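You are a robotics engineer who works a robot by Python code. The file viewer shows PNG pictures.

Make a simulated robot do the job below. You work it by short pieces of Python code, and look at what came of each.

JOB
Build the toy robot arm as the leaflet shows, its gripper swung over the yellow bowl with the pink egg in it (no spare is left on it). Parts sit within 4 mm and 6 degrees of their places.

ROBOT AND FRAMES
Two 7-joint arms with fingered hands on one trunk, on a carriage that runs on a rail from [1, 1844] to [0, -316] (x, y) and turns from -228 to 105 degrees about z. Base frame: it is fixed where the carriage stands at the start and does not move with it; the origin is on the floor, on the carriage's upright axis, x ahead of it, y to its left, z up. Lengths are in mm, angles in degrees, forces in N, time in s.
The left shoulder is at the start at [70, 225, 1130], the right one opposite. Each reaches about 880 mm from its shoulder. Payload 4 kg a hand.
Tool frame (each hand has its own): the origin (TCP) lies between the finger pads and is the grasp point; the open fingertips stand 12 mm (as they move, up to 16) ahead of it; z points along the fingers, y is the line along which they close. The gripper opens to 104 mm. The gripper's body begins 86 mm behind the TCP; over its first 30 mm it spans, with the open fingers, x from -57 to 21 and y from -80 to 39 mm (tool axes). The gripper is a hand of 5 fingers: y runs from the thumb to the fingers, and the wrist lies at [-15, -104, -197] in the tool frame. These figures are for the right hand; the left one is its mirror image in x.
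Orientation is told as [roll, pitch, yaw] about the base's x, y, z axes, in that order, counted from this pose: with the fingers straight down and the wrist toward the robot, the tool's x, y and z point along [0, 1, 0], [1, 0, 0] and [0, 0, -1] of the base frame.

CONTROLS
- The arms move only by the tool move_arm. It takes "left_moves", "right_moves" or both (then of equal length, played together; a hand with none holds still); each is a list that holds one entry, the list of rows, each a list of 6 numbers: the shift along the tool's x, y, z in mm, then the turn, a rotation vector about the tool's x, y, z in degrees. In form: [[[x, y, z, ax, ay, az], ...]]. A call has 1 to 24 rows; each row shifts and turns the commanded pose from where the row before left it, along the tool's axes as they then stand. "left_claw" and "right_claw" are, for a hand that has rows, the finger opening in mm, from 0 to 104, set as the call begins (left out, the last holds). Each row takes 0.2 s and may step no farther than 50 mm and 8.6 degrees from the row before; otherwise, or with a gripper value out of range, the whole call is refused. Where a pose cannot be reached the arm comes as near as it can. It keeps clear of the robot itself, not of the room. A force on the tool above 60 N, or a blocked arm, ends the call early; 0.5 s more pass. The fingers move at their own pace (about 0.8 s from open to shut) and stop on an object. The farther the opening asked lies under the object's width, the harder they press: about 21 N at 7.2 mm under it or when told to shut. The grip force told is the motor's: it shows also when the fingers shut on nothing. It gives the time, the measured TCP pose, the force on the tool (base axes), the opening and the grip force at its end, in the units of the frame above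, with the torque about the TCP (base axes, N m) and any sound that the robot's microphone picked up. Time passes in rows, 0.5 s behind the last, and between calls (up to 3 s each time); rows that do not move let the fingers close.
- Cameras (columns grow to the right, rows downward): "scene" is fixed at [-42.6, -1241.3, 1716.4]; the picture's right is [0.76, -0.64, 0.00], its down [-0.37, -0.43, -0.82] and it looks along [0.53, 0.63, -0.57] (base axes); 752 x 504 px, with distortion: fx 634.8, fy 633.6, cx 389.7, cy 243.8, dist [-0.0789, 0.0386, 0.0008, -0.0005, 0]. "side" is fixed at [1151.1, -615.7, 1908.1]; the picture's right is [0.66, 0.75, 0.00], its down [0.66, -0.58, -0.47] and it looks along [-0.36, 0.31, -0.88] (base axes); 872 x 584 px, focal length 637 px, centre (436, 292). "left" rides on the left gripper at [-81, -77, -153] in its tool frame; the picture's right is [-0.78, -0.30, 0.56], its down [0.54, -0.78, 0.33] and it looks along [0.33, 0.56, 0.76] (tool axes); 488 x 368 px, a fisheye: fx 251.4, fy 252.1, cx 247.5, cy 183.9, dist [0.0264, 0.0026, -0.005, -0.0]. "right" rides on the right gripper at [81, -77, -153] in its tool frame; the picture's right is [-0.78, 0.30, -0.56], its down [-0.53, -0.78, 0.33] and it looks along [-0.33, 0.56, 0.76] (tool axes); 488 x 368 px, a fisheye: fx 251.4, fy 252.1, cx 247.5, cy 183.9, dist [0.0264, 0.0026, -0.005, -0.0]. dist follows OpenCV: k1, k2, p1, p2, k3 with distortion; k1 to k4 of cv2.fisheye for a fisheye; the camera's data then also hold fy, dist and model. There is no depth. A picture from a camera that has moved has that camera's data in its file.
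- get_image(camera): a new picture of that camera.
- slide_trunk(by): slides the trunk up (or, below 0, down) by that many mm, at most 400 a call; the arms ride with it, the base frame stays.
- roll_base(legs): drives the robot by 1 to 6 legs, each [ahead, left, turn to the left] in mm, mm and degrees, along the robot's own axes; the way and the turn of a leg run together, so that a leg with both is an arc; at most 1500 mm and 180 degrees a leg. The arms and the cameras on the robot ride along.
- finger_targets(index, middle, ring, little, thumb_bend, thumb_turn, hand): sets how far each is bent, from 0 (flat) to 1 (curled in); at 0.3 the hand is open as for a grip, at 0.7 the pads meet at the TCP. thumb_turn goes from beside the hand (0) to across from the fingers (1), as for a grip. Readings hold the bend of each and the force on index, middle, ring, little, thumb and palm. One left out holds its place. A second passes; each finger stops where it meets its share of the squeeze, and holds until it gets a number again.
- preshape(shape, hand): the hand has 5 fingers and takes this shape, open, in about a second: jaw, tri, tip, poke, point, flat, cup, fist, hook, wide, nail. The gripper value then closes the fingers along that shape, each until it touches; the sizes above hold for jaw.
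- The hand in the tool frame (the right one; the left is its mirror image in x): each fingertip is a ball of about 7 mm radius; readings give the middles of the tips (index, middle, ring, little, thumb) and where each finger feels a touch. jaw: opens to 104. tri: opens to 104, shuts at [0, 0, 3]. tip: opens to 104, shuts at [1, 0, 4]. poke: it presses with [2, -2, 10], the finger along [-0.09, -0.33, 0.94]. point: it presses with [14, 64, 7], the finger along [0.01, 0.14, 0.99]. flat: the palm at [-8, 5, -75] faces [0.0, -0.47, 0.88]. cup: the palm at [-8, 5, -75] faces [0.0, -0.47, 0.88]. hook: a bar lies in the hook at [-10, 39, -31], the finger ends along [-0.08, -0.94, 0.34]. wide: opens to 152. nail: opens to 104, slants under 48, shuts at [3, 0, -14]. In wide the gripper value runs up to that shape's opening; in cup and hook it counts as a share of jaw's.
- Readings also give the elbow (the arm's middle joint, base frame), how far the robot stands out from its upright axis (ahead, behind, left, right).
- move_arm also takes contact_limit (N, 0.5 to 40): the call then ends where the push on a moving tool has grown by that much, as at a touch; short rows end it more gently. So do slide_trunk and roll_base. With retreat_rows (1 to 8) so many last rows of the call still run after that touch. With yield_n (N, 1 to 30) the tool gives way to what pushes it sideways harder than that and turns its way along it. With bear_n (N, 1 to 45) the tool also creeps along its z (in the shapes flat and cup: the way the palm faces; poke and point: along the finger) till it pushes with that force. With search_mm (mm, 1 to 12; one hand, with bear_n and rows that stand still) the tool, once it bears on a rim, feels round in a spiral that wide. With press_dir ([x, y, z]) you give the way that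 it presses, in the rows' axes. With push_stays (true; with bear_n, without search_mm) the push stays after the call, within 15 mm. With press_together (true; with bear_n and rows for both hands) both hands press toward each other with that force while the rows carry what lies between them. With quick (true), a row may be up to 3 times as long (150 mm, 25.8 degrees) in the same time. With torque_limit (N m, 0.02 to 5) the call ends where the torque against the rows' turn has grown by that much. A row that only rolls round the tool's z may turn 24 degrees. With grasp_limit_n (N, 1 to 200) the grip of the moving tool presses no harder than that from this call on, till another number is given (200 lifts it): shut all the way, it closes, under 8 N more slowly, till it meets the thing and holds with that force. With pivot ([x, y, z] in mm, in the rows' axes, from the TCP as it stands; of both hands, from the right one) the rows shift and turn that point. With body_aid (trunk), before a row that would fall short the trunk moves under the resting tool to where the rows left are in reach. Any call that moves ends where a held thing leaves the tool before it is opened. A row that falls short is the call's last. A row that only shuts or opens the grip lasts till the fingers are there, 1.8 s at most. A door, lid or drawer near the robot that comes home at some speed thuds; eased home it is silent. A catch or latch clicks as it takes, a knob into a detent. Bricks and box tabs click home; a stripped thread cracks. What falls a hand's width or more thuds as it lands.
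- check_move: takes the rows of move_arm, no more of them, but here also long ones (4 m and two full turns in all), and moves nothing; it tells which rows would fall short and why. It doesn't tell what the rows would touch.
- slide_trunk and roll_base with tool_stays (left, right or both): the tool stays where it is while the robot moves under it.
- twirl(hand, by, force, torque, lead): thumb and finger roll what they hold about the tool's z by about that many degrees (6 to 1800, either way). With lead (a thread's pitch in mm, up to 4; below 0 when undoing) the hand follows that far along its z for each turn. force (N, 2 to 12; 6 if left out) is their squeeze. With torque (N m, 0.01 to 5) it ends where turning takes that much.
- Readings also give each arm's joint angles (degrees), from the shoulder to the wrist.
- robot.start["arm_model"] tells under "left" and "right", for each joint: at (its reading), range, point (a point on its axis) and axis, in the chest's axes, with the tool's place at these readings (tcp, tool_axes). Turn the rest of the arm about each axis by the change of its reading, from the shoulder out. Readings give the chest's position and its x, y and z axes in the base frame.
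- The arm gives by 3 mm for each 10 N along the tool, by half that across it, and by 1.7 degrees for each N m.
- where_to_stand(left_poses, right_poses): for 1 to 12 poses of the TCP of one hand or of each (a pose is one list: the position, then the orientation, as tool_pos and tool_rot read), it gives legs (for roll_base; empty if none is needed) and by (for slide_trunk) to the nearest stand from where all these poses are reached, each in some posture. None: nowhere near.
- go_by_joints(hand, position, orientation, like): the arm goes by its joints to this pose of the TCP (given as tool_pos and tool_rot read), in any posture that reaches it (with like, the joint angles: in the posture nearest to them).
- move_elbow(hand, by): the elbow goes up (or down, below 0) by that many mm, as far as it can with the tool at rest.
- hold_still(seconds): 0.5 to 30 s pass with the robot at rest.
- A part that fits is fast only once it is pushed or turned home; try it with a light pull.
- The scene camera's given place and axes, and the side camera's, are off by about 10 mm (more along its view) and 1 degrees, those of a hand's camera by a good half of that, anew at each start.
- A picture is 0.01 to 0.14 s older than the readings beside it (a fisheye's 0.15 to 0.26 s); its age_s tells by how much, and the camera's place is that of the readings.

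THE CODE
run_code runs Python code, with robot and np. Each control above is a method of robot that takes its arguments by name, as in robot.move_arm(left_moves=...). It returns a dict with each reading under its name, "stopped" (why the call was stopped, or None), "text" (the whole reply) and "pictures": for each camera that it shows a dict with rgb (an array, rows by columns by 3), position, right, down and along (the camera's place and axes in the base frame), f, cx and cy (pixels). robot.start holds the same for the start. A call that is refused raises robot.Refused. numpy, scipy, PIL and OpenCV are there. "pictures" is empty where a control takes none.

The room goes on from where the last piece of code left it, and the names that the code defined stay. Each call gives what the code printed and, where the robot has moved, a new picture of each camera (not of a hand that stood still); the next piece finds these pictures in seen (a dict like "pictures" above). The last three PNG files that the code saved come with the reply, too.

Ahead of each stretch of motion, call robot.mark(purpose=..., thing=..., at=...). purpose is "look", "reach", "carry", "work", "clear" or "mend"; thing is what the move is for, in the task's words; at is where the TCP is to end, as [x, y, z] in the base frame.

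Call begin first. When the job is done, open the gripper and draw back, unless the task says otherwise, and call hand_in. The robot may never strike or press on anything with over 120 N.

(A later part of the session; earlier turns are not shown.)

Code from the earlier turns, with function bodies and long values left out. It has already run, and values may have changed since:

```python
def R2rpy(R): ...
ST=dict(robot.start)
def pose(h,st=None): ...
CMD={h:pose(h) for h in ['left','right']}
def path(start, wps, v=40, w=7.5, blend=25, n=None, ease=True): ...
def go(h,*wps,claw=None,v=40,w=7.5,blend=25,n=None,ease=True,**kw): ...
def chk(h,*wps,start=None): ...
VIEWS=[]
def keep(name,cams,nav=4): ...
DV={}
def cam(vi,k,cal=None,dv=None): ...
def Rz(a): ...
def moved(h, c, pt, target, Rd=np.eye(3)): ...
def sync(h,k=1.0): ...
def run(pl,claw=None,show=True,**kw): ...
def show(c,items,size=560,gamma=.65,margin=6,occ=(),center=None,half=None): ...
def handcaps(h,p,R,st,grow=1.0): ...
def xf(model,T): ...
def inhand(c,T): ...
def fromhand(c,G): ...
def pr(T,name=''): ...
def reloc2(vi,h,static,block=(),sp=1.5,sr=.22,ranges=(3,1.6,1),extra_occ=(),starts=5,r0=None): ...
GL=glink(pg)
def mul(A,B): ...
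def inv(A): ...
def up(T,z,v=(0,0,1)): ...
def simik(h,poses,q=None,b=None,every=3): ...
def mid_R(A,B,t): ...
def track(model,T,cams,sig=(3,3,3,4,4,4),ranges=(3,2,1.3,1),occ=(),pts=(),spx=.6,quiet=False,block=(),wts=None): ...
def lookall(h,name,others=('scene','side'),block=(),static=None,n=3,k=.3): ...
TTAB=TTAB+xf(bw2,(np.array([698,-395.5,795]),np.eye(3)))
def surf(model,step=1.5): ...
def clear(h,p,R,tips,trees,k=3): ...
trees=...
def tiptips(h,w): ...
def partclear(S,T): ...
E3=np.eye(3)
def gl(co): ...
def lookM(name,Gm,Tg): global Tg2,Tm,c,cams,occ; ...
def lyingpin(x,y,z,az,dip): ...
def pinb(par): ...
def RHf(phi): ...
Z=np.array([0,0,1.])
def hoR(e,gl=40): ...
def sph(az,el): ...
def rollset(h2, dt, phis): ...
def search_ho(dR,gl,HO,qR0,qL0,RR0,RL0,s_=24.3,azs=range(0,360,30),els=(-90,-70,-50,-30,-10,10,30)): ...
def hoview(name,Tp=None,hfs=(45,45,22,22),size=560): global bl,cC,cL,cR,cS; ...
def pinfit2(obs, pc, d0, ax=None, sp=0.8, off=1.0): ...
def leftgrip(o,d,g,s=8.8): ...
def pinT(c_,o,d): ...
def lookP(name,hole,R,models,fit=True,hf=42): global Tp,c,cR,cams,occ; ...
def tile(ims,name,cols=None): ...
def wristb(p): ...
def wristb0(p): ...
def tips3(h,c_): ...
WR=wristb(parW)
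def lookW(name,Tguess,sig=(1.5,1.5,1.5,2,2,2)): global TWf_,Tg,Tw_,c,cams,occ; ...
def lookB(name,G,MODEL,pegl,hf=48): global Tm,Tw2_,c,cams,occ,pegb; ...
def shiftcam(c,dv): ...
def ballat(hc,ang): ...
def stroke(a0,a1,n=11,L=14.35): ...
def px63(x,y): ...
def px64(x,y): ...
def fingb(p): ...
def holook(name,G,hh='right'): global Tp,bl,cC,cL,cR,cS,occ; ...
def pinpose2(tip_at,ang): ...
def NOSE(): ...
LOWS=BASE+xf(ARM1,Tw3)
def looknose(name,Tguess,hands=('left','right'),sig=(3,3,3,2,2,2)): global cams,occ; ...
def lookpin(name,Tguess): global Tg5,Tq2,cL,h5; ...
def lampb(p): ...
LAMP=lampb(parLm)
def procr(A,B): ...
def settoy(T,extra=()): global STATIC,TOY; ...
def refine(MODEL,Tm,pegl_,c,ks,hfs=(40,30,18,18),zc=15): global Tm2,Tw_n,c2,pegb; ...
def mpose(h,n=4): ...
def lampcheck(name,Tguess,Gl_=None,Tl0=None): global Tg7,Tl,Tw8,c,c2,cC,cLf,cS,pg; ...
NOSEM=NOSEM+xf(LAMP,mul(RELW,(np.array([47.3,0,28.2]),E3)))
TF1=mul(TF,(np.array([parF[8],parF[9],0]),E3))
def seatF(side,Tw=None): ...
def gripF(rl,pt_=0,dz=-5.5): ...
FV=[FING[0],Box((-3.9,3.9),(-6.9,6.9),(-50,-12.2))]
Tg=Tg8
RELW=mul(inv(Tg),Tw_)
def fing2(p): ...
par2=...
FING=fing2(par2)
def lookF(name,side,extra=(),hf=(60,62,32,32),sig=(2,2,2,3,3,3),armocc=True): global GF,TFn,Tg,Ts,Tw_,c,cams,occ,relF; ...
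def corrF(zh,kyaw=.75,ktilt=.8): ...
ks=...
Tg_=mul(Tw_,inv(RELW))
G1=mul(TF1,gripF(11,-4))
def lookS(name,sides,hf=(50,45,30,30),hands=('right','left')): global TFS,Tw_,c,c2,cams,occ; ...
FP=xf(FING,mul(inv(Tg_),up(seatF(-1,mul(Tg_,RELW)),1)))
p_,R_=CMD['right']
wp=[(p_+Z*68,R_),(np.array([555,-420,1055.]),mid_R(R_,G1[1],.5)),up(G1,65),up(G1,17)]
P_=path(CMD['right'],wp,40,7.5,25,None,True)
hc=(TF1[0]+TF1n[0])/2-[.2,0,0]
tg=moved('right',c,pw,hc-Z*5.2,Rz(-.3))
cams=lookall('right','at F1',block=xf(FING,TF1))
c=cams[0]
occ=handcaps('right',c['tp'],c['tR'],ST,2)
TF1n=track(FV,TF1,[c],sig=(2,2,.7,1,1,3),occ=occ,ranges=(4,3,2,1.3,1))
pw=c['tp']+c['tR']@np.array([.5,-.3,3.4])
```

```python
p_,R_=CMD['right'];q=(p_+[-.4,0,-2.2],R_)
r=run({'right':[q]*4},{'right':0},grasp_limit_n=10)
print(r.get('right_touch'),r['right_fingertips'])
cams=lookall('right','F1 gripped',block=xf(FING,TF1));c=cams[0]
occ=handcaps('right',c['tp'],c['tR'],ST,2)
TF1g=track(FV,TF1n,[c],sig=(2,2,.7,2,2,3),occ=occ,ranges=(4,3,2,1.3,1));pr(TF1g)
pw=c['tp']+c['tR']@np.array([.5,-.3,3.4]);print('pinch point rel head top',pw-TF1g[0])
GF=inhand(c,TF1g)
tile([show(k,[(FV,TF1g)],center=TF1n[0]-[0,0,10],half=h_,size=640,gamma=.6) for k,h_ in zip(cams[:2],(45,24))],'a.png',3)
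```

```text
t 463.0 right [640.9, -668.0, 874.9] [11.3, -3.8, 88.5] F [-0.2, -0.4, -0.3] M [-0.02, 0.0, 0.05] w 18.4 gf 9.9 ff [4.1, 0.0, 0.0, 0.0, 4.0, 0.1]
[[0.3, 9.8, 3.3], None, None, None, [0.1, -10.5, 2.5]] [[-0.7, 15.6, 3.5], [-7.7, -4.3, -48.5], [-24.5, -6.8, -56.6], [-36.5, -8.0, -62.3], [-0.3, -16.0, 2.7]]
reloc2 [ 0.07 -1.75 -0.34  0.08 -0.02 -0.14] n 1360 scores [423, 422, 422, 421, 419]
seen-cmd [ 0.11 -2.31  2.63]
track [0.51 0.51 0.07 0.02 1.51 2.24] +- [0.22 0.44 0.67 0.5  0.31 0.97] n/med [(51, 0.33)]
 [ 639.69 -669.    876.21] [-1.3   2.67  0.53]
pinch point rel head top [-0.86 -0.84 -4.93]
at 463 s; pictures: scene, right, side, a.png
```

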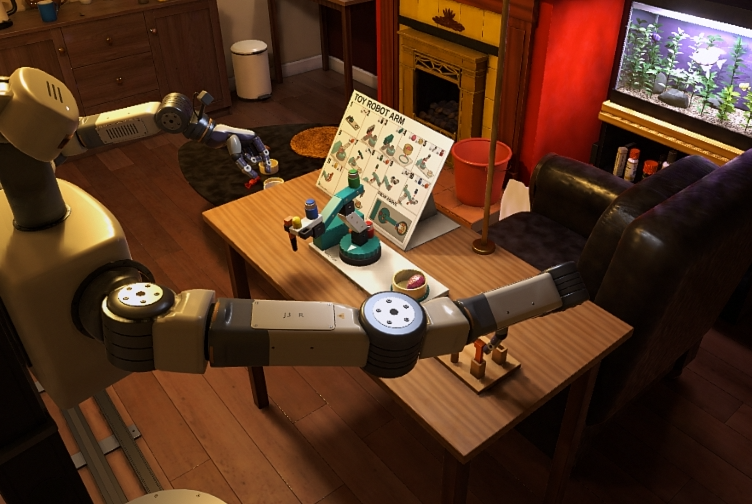

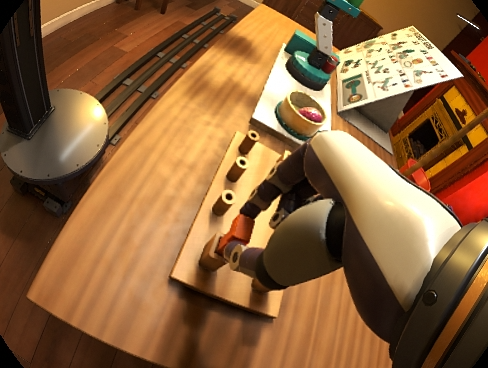

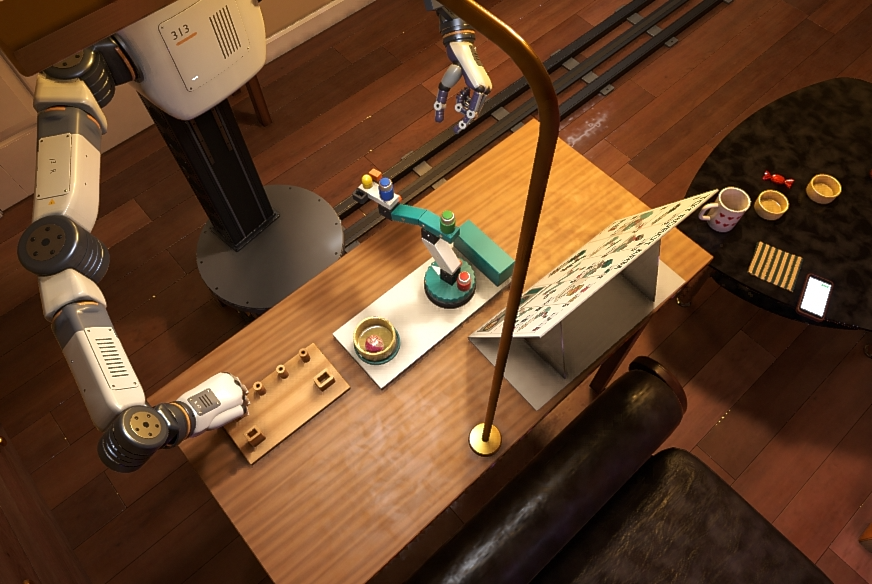

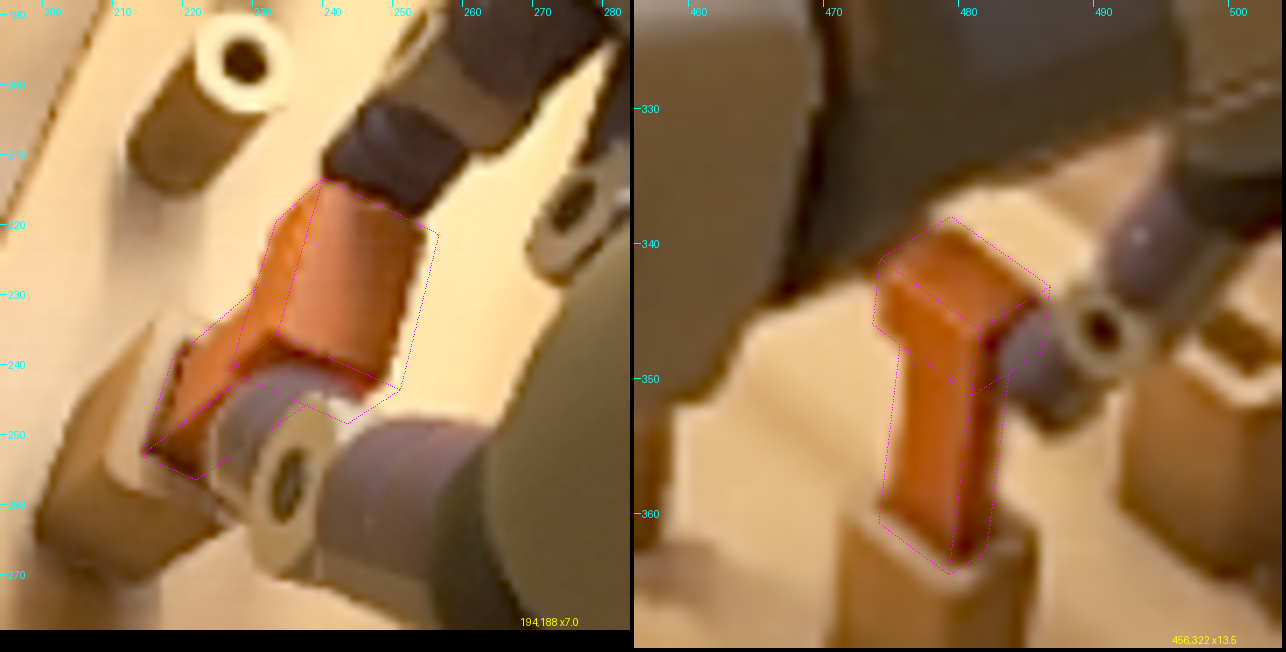

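```python
robot.mark(purpose='carry',thing='second orange finger',at=list(map(float,mul(seatF(1),inv(GF))[0])))
p_,R_=CMD['right'];ax=TF1g[1][:,2]*.4+Z*.6
r=go('right',(p_+ax*54,R_),v=6,contact_limit=3,blend=0)
cams=lookall('right','F1 lifted',block=xf(FING,mul(CMD['right'],GF)));c=cams[0]
occ=handcaps('right',c['tp'],c['tR'],ST,2)
TFn=track(FING,fromhand(c,GF),[c,cams[1]],sig=(1.5,1.5,1.5,3,3,3),occ=occ,ranges=(4,3,2,1.3,1));pr(TFn)
print(inhand(c,TFn)[0],GF[0]);GF=inhand(c,TFn)
tile([show(k,[(FING,TFn)],center=TFn[0]-[0,0,40],half=h_,size=640,gamma=.6) for k,h_ in zip(cams[:2],(55,34))],'a.png',3)
def lookN(name,Tw0,extra=(),n=4):
    global ks,occ
    keep(name,['left','side','scene'],n);vi=len(VIEWS)-1;DV[(vi,'left')]=np.zeros(6)
    occ=handcaps('right',*pose('right'),ST,3)+handcaps('left',*pose('left'),ST,3)
    Tq=mul(Tw0,inv(RELW))
    cl=reloc2(vi,'left',LOWS,xf(NOSEM+list(extra),Tq)+TTAB,extra_occ=handcaps('right',*pose('right'),ST,5))
    ks=[cl,cam(vi,'side'),cam(vi,'scene')]
    return track(WR+xf(LAMP,(np.array([47.3,0,28.2]),E3)),Tw0,ks,sig=(2,2,3,2,2,1),occ=occ,ranges=(4,3,2,1.3,1),block=xf(list(extra)+NOSEM[:len(GL)+3]+NOSEM[-4:-1],Tq))
Tw_=lookN('nose before F1',mul(Tg_,RELW),FP);pr(Tw_)
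T2=track(FING,up(seatF(-1),1),ks,sig=(1.5,1.5,2,3,3,3),occ=occ,block=xf(WR,Tw_)+xf(NOSEM[-4:],Tg),ranges=(4,3,2,1.3,1,1));pr(mul(inv(seatF(-1)),T2))
tile([show(k,[(FING,T2),(WR,Tw_,(0,255,0))],center=seatF(-1)[0]-[0,15,25],half=h_,size=640,gamma=.6) for k,h_ in zip(ks,(45,30,26))],'b.png',3)
```

```text
t 465.7 right [639.4, -667.8, 929.8] [11.3, -3.9, 88.5] F [0.4, 0.1, 0.0] M [-0.03, -0.02, 0.0] w 17.6 gf 9.8 ff [8.4, 0.0, 0.1, 0.1, 8.4, 0.0]
reloc2 [ 0.8  -1.16 -1.85 -0.07  0.1  -0.11] n 1267 scores [546, 545, 544, 532, 528]
seen-cmd [-0.44 -1.92  2.41]
track [-0.9  -0.36  1.26  1.48 -2.38 -0.95] +- [0.21 0.36 0.59 0.26 0.19 0.74] n/med [(86, 0.22), (73, 0.27)]
 [ 639.24 -668.47  931.22] [ 0.12  0.37 -0.38]
[ 1.75  0.6  -2.61] [ 0.62  0.9  -1.53]
reloc2 [ 0.06 -1.35 -0.17  0.19  0.18 -0.03] n 512 scores [262, 262, 262, 262, 262]
track [-0.63  1.91  0.62 -3.21 -0.01  0.31] +- [0.15 0.24 0.17 0.37 0.26 0.18] n/med [(181, 0.31), (183, 0.24), (162, 0.2)]
 [ 561.84 -235.59  947.94] [   4.05    2.94 -167.71]
track [-0.52  0.48  1.76  0.85  0.34  0.17] +- [0.17 0.18 0.19 0.29 0.21 1.09] n/med [(76, 0.16), (37, 0.19), (58, 0.22)]
 [-0.38 -0.26  2.81] [-0.14  0.91  0.13]
at 466 s; pictures: scene, right, side, a.png, b.png
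```

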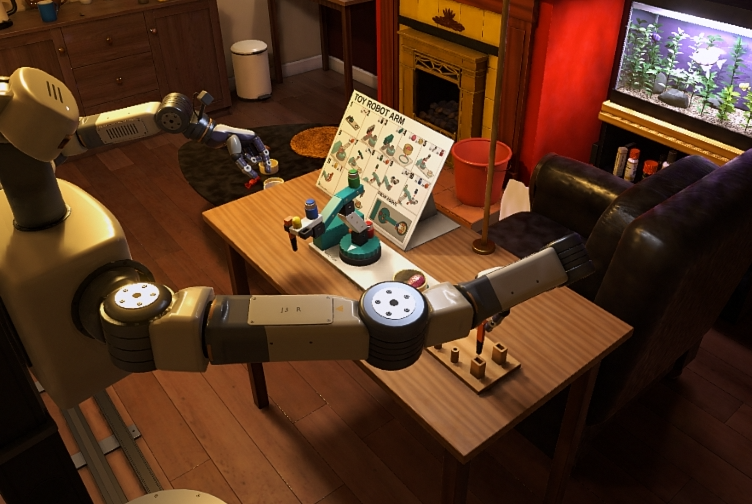

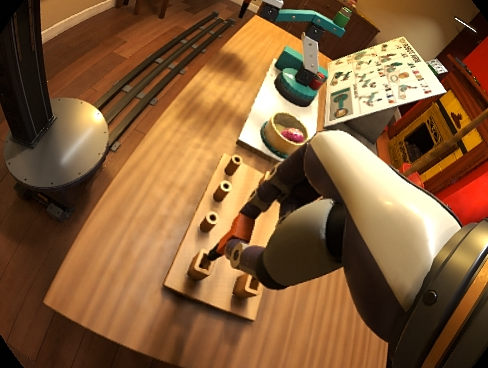

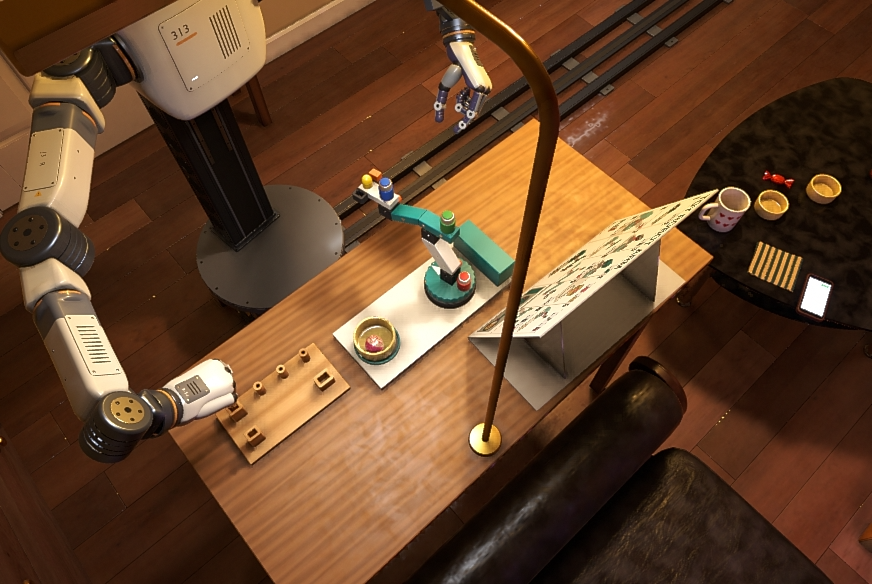

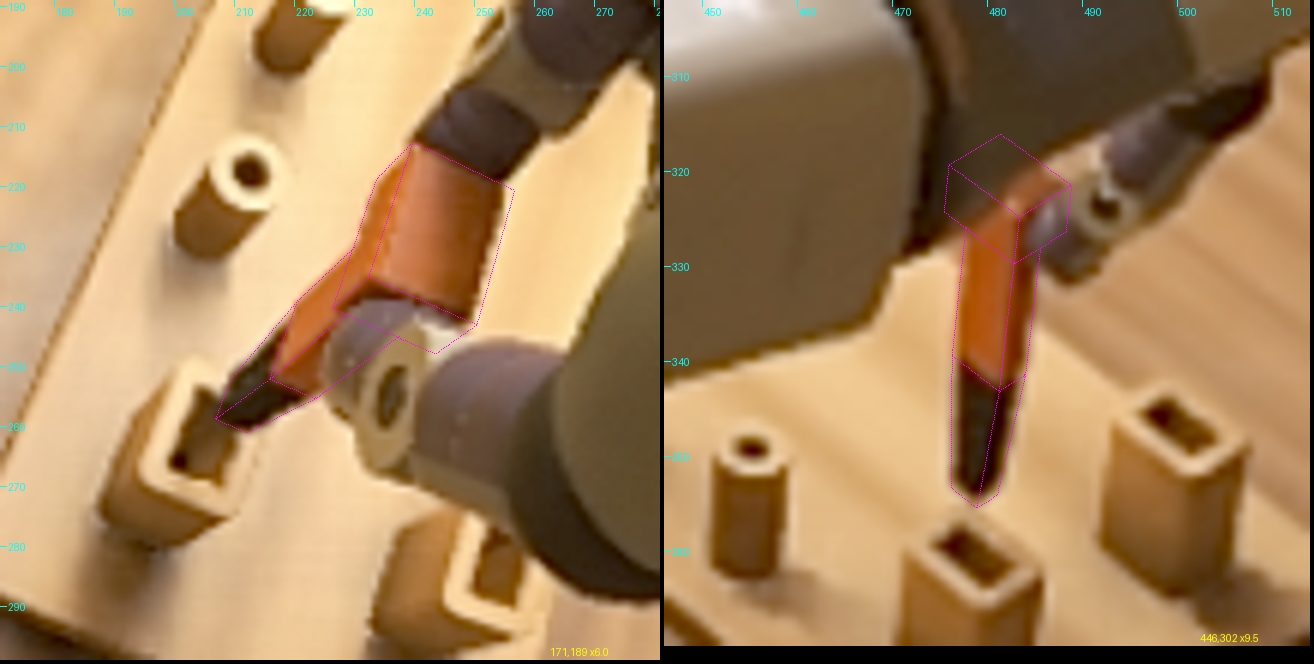

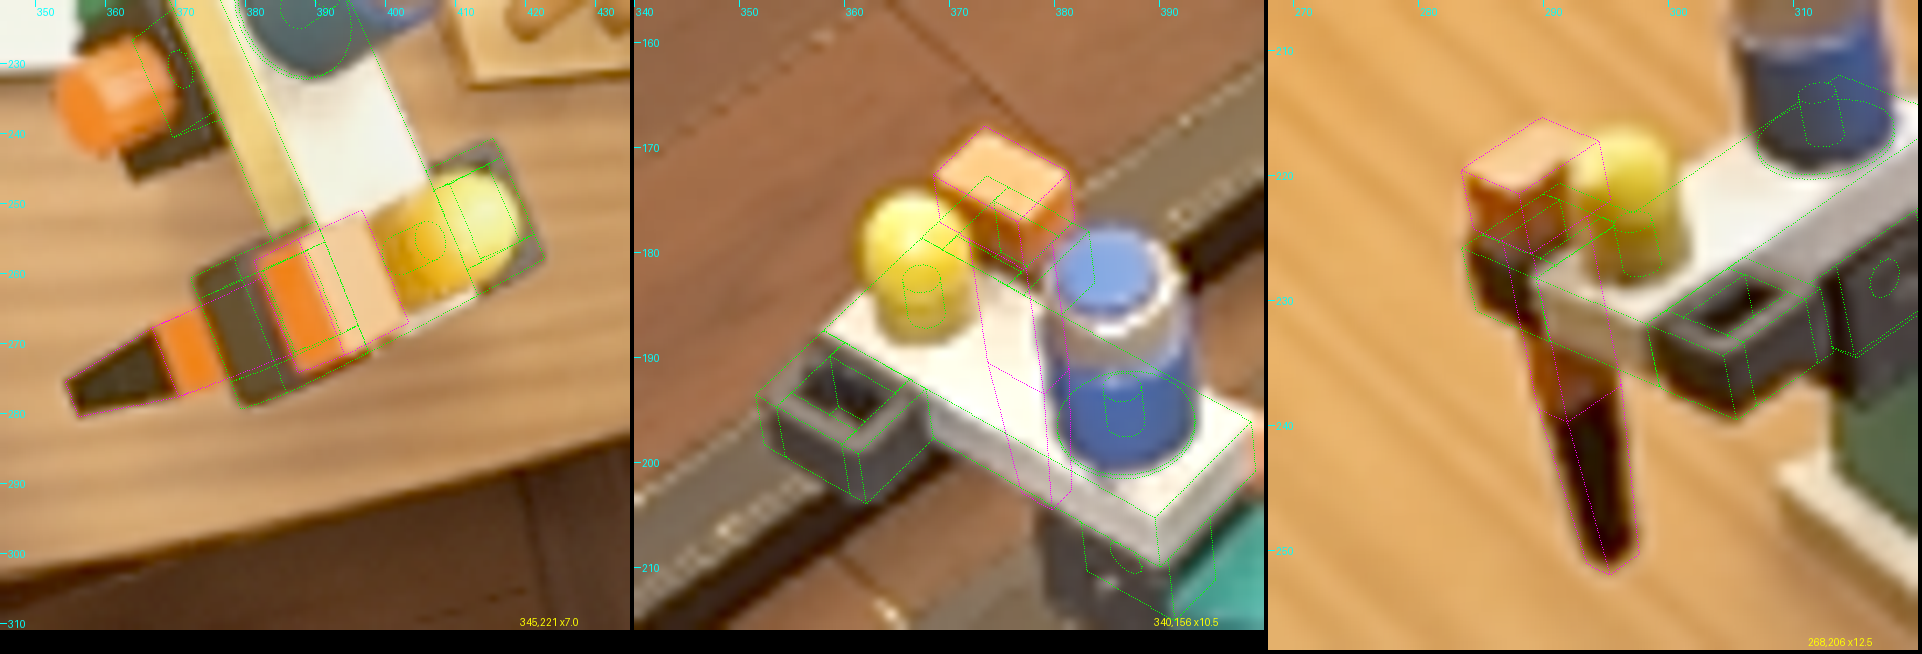

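```python
import linecache,re
keys=sorted([k for k in linecache.cache if re.match(r'code\d+',k)],key=lambda k:int(re.findall(r'\d+',k)[0]))
print(len(keys),keys[:3],keys[-3:])
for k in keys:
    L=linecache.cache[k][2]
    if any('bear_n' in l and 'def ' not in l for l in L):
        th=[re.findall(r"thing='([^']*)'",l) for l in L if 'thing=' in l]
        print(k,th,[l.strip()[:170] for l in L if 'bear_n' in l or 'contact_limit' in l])
```

```text
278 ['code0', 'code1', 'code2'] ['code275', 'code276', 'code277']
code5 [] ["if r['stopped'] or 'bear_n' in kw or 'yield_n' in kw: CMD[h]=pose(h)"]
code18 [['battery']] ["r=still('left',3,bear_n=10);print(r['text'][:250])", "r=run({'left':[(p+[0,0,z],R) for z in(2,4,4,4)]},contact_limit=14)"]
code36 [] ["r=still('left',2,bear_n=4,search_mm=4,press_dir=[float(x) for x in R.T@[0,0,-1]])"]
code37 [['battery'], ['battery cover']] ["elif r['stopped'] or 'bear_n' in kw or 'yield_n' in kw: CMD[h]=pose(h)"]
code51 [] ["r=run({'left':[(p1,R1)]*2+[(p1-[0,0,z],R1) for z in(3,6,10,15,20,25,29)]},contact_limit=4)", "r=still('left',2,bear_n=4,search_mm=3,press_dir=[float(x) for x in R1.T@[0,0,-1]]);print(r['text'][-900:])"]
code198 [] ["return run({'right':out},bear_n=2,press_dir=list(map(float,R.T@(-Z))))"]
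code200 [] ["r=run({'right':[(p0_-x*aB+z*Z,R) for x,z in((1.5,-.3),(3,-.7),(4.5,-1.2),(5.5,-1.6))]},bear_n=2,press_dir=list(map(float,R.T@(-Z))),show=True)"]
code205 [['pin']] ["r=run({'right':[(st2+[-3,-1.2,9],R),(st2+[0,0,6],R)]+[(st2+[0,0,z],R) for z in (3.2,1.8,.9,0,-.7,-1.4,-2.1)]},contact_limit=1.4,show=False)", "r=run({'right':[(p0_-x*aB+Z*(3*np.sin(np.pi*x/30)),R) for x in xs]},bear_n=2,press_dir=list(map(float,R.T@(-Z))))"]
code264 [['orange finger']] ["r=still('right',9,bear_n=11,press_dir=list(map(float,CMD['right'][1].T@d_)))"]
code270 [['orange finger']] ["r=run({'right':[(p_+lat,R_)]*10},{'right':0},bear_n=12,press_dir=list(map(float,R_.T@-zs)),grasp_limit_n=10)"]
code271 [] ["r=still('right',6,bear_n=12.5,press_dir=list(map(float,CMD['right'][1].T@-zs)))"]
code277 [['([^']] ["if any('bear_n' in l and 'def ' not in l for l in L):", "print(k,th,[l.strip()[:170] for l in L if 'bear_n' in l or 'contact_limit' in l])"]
at 466 s; pictures: none, as the robot has not moved
```

```python
on=False
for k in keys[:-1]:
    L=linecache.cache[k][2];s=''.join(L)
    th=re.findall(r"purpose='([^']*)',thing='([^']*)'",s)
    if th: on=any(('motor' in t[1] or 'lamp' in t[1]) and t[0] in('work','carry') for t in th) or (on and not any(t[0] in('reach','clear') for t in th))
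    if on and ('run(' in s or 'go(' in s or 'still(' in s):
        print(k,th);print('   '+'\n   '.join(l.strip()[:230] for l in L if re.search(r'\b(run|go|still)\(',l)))
for i,v in enumerate(VIEWS):
    if 'motor' in v['name'] or 'red' in v['name'] or 'green' in v['name']: print(i,v['name'],v['st'].get('time'),v['st']['left_ft_force'],v['st']['right_ft_force'],v['st'].get('heard'))
```

```text
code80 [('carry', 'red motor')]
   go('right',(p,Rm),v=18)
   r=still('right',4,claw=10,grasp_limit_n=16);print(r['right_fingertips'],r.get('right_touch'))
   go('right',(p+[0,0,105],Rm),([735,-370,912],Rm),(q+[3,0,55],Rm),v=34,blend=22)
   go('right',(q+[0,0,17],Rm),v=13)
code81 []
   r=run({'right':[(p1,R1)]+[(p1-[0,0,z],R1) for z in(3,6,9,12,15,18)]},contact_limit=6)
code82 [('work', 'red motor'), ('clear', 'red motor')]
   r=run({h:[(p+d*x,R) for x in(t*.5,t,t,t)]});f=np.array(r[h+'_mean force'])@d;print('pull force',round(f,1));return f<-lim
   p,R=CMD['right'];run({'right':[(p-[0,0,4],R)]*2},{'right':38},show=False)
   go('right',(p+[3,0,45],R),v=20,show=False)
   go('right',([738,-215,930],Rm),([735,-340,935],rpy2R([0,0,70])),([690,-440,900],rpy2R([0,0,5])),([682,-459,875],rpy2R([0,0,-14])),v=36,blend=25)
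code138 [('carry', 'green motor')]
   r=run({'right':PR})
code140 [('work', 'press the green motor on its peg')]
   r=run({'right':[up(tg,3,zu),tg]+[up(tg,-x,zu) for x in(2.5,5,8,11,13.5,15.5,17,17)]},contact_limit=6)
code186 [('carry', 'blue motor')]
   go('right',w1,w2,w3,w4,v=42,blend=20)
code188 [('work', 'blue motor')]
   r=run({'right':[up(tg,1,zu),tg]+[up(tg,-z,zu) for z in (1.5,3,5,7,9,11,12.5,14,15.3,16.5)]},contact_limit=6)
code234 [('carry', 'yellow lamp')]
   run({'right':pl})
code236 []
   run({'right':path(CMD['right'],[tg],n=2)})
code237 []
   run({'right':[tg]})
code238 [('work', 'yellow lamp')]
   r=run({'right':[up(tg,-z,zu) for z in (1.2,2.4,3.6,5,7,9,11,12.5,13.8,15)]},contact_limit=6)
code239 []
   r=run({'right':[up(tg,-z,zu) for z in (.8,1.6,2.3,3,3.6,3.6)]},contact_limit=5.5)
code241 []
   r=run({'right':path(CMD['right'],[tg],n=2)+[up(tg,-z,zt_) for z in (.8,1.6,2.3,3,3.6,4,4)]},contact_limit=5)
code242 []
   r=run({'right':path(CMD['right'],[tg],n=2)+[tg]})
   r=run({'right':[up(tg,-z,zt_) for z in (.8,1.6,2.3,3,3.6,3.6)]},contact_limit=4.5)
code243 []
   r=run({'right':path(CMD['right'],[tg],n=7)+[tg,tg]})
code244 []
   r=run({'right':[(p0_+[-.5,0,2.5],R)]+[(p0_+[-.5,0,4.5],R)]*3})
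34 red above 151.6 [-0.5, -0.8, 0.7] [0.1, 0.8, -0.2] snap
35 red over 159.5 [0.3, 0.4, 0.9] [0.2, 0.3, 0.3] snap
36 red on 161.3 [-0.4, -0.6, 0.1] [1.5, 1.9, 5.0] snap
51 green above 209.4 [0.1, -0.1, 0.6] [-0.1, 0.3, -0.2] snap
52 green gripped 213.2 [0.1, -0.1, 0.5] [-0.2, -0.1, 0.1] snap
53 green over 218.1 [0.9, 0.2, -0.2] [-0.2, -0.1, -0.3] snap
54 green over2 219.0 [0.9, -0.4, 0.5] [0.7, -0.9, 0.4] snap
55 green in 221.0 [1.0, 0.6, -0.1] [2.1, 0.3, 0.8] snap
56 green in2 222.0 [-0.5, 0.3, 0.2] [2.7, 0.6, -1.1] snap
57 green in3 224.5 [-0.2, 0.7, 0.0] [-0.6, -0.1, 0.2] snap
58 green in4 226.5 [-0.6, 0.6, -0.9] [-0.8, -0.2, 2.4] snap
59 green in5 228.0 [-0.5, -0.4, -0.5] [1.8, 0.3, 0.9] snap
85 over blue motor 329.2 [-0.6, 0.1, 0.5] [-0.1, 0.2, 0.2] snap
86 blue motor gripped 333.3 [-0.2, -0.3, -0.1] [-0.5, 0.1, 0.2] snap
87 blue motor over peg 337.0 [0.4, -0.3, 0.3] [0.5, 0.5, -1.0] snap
at 466 s; pictures: none, as the robot has not moved
```

```python
Tg=mul(Tw_,inv(RELW));FPW=xf(FING,mul(inv(Tw_),T2));FP=xf(FPW,RELW);settoy(Tg,FP)
Ts=seatF(1);zs=Ts[1][:,2];Gs=mul(up(Ts,2.3,zs),inv(GF));print(Gs[0].round(1),R2rpy(Gs[1]))
for dz in (0,10,30,60):
    q=up(Gs,dz,zs);print(dz,clear('right',q[0],q[1],tiptips('right',18),{'toy':trees['toy']},3),clear('right',q[0],q[1],tiptips('right',26),{'toy':trees['toy']},3))
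A_=up(Gs,par2[1]-12.2+7,zs)
p_,R_=CMD['right']
wp=[(p_+[-4,10,45],R_),(np.array([550,-420,1075.]),mid_R(R_,A_[1],.6)),up(A_,10,zs),A_]
P_=path(CMD['right'],wp,40,7.5,25,None,True);print(len(P_));simik('right',P_,every=2)
SF=surf(FING)
for q in P_: print(q[0].round(),partclear(SF,mul(q,GF))['toy'],partclear(SF,mul(q,GF))['base'],end='; ')
print(chk('right',*wp,Gs)[:200])
print('left hand',pose('left')[0])
```

```text
[ 518.  -267.   986.3] [ 6.96 -6.73 11.32]
0 {'toy': [(1.4, 'thD'), (2.4, 'idxD'), (6.5, 'idxM')]} {'toy': [(3.5, 'thD'), (5.0, 'idxD'), (5.3, 'idxM')]}
10 {'toy': [(7.8, 'idxM'), (9.8, 'idxD'), (10.8, 'thD')]} {'toy': [(6.7, 'idxM'), (8.0, 'idxD'), (11.9, 'thD')]}
30 {'toy': [(15.3, 'idxM'), (15.6, 'idxD'), (18.4, 'thD')]} {'toy': [(13.8, 'idxD'), (14.5, 'idxM'), (20.1, 'thD')]}
60 {'toy': [(33.5, 'idxD'), (39.3, 'idxM'), (41.9, 'thD')]} {'toy': [(31.7, 'idxD'), (39.4, 'idxM'), (42.8, 'thD')]}
14
[ 639. -662.  948.] [  88.   47.  -85.   35.  128. -102.  -85.] e 0 elbow [ 371. -733. 1127.] wrist [ 688. -781. 1131.]
[ 620. -611.  991.] [ 87.  57. -77.  61. 125. -91. -62.] e 0 elbow [ 334. -776. 1129.] wrist [ 649. -736. 1175.]
[ 596. -545. 1020.] [ 86.  62. -72.  83. 119. -76. -36.] e 0 elbow [ 308. -798. 1128.] wrist [ 593. -672. 1204.]
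[ 572. -479. 1049.] [ 91.  63. -74. 100. 108. -67.  -8.] e 0 elbow [ 304. -801. 1142.] wrist [ 538. -602. 1233.]
[ 548. -412. 1074.] [ 98.  59. -77. 111.  92. -65.  24.] e 0 elbow [ 323. -784. 1164.] wrist [ 485. -523. 1257.]
[ 531. -340. 1076.] [102.  48. -81. 118.  75. -71.  58.] e 0 elbow [ 364. -735. 1189.] wrist [ 438. -431. 1258.]
[ 514. -269. 1075.] [108.  31. -87. 117.  67. -82.  85.] e 0 elbow [ 402. -653. 1227.] wrist [ 399. -333. 1255.]
[ 513. -262. 1066.] [108.  30. -89. 117.  66. -81.  88.] e 0 elbow [ 404. -645. 1229.] wrist [ 396. -325. 1247.]
[ 639. -662.  948.] 391.3 56.0; [ 632. -643.  976.] 371.1 72.8; [ 620. -611.  991.] 337.0 86.0; [ 608. -578. 1006.] 302.8 101.6; [ 596. -545. 1020.] 269.3 118.6; [ 584. -512. 1034.] 237.4 134.1; [ 572. -479. 1049.] 204.4 154.9; [ 560. -446. 1063.] 171.7 180.4; [ 548. -412. 1074.] 138.0 206.1; [ 539. -376. 1075.] 102.3 212.6; [ 531. -340. 1076.] 66.8 216.2; [ 522. -303. 1076.] 33.4 220.2; [ 514. -269. 1075.] 17.1 222.6; [ 513. -262. 1066.] 9.6 215.5; every row is in reach
right fingertips at the last pose, as now bent (base frame): [[532.0, -263.0, 986.0], [512.0, -284.0, 1044.0], [514.0, -302.0, 1050.0], [515.0, -314.0, 1053.0], [503.0, -270.0, 9
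left hand [ 534.   -59.2 1023.3]
at 466 s; pictures: scene, side
```

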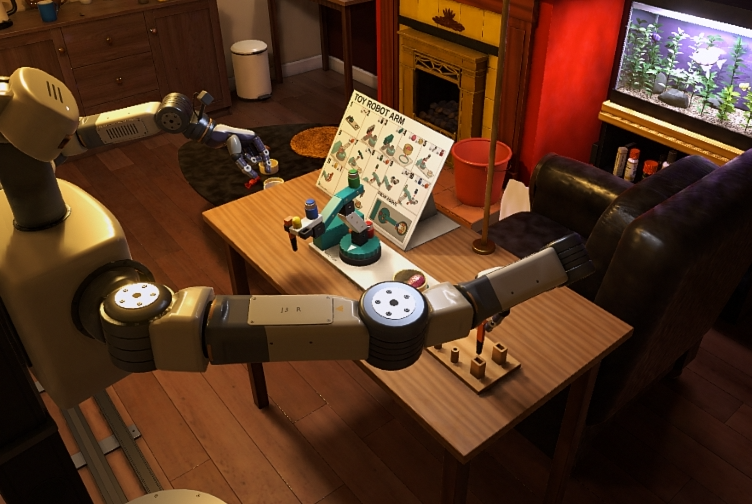

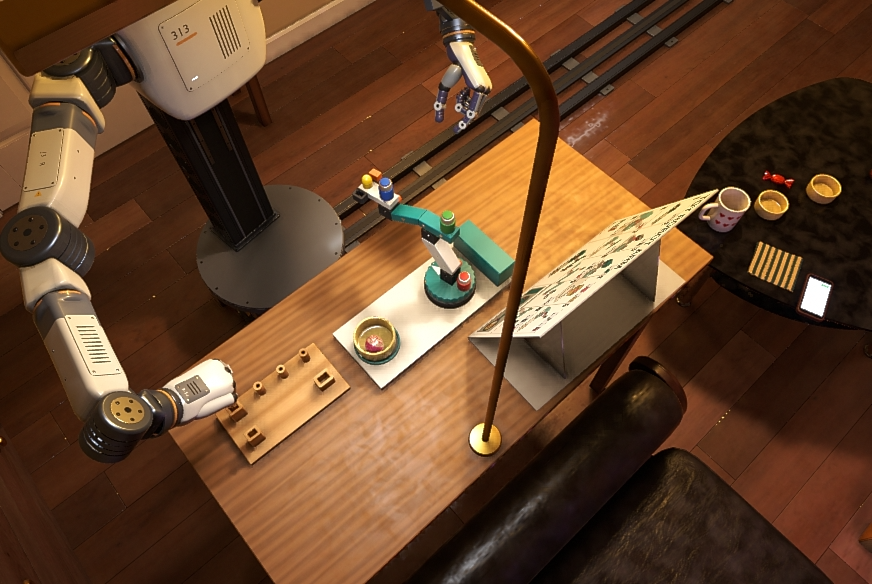

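```python
wp=[(p_+[-4,10,45],R_),(np.array([550,-420,1075.]),mid_R(R_,A_[1],.6)),up(up(A_,10,zs),-4,(0,1,0)),A_]
P_=path(CMD['right'],wp,36,7,25,None,True)
r=run({'right':P_})
Tw0=Tw_
lookF('F1 over socket',1,extra=xf(FPW,Tw_),hf=(75,70,38,38))
```

```text
t 469.4 right [512.2, -262.3, 1067.0] [6.7, -7.2, 11.3] F [0.3, 0.1, 0.3] M [0.0, 0.01, 0.01] w 17.8 gf 10.2 ff [8.6, 0.1, 0.0, 0.0, 8.6, 0.1]
reloc2 [ 1.49 -0.46 -0.42 -0.32 -0.03  0.06] n 853 scores [406, 405, 402, 401, 387]
reloc2 [ 0.36 -1.66 -0.33  0.15  0.18 -0.05] n 1092 scores [541, 540, 539, 539, 539]
seen-cmd [ 1.31 -1.61 -0.14]
track [-0.14 -0.15 -0.4  -0.61  0.22  0.45] +- [0.17 0.24 0.18 0.38 0.29 0.21] n/med [(154, 0.27), (177, 0.23), (59, 0.47)]
 [ 561.7  -235.74  947.54] [   4.6     2.59 -167.24]
track [-1.83  1.31  3.98  0.16 -0.02 -0.  ] +- [0.33 0.16 0.72 0.27 0.27 0.14] n/med [(212, 0.29)]
track [-2.48  2.11  4.09 -0.24 -0.1  -3.45] +- [0.16 0.17 0.15 0.18 0.2  0.77] n/med [(70, 0.38), (116, 0.25), (61, 0.24), (63, 0.25)]
 [ 1.47 -0.2  82.45] [ 0.43 -0.48 -3.89]
tip rel mouth [2.2 0.4 9.1] in hand [ 4.8 -0.9 -6.6]
at 469 s; pictures: scene, right, side, a.png
```

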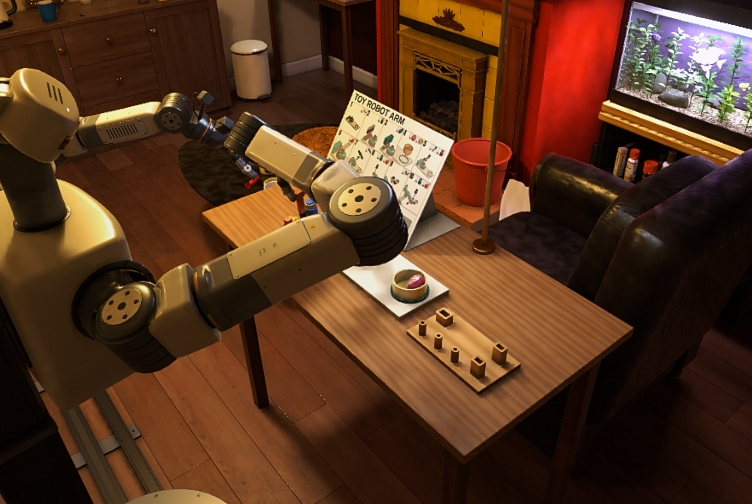

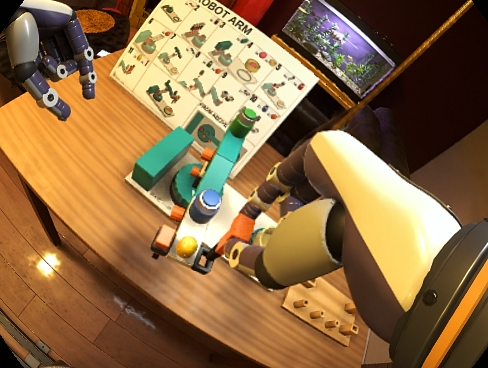

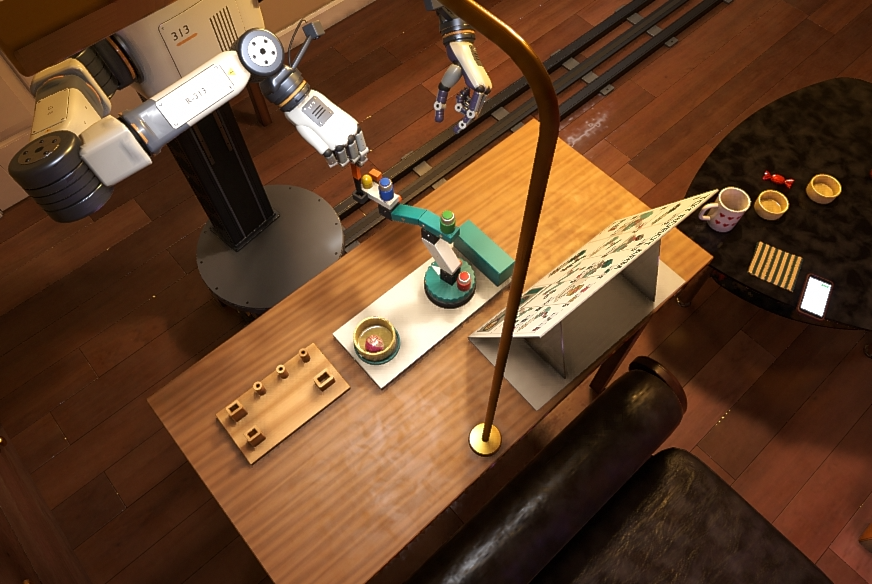

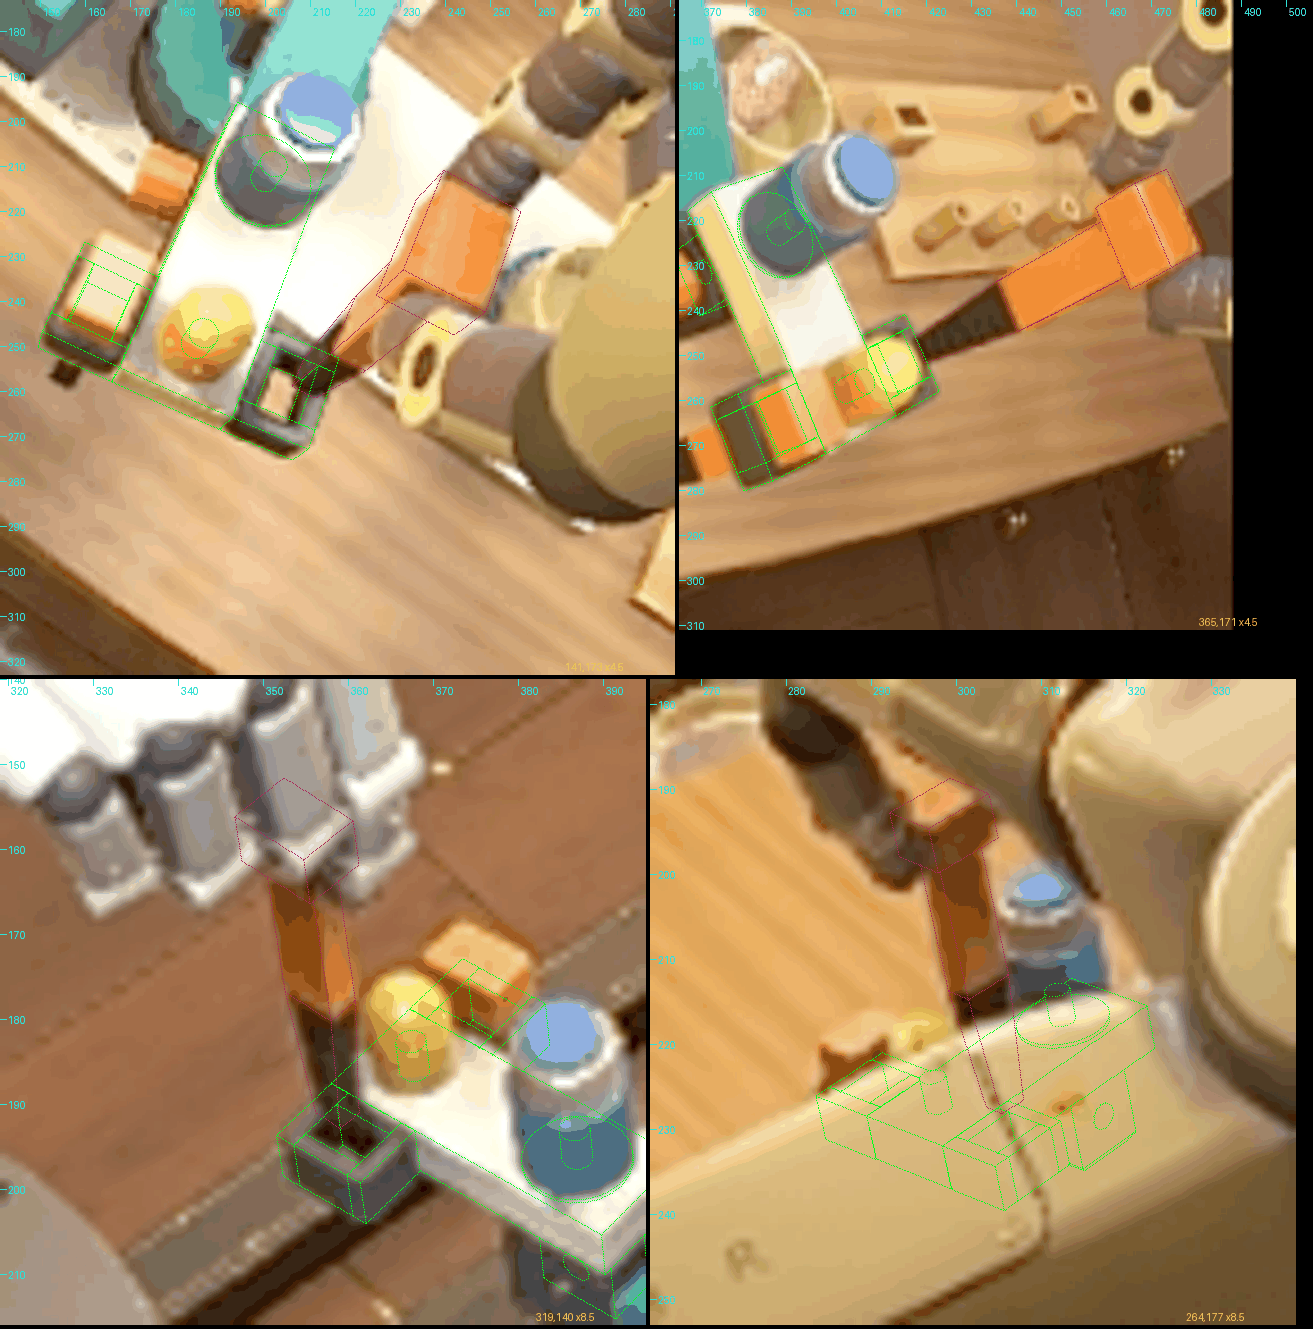

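```python
tg=corrF(78);zs=Ts[1][:,2];print(tg[0]-CMD['right'][0])
robot.mark(purpose='work',thing='second orange finger',at=list(map(float,tg[0]-zs*76)))
r=run({'right':[tg]+[up(tg,-z,zs) for z in (2.5,6,10,14.5,19,24,29,33)]},contact_limit=2)
lookF('F1 in 30',1,extra=xf(FPW,Tw_),hf=(65,60,34,34))
```

```text
[ 0.11  1.43 -4.6 ]
t 471.6 right [514.8, -264.0, 1031.0] [7.2, -6.1, 14.3] F [0.3, 0.3, 0.5] M [-0.02, 0.03, 0.01] w 17.8 gf 9.5 ff [8.7, 0.1, 0.1, 0.1, 8.7, 0.1]
reloc2 [ 1.34  0.25  0.03 -0.52 -0.2   0.51] n 900 scores [406, 405, 398, 394, 363]
reloc2 [ 0.04 -0.99 -0.25  0.11  0.25 -0.01] n 1046 scores [524, 522, 521, 521, 521]
seen-cmd [ 1.67 -1.15  2.33]
track [ 0.07  0.24  0.26  0.19 -0.25 -0.12] +- [0.16 0.24 0.17 0.39 0.27 0.21] n/med [(145, 0.23), (144, 0.31), (132, 0.37)]
 [ 561.77 -235.5   947.8 ] [   4.47    2.88 -167.36]
track [-0.9   1.03  2.4   0.17  0.05  0.27] +- [0.32 0.15 0.71 0.26 0.28 0.13] n/med [(211, 0.34)]
track [-1.23 -0.25  2.61  1.07  0.49 -1.13] +- [0.28 0.17 0.19 0.24 0.41 0.85] n/med [(54, 0.25), (68, 0.33), (42, 0.17), (48, 0.31)]
 [ 1.54  0.71 47.35] [-0.56  1.38  1.98]
tip rel mouth [ -0.5  -0.2 -25.9] in hand [ 2.1 -0.4 -5.3]
at 472 s; pictures: scene, right, side, a.png
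```

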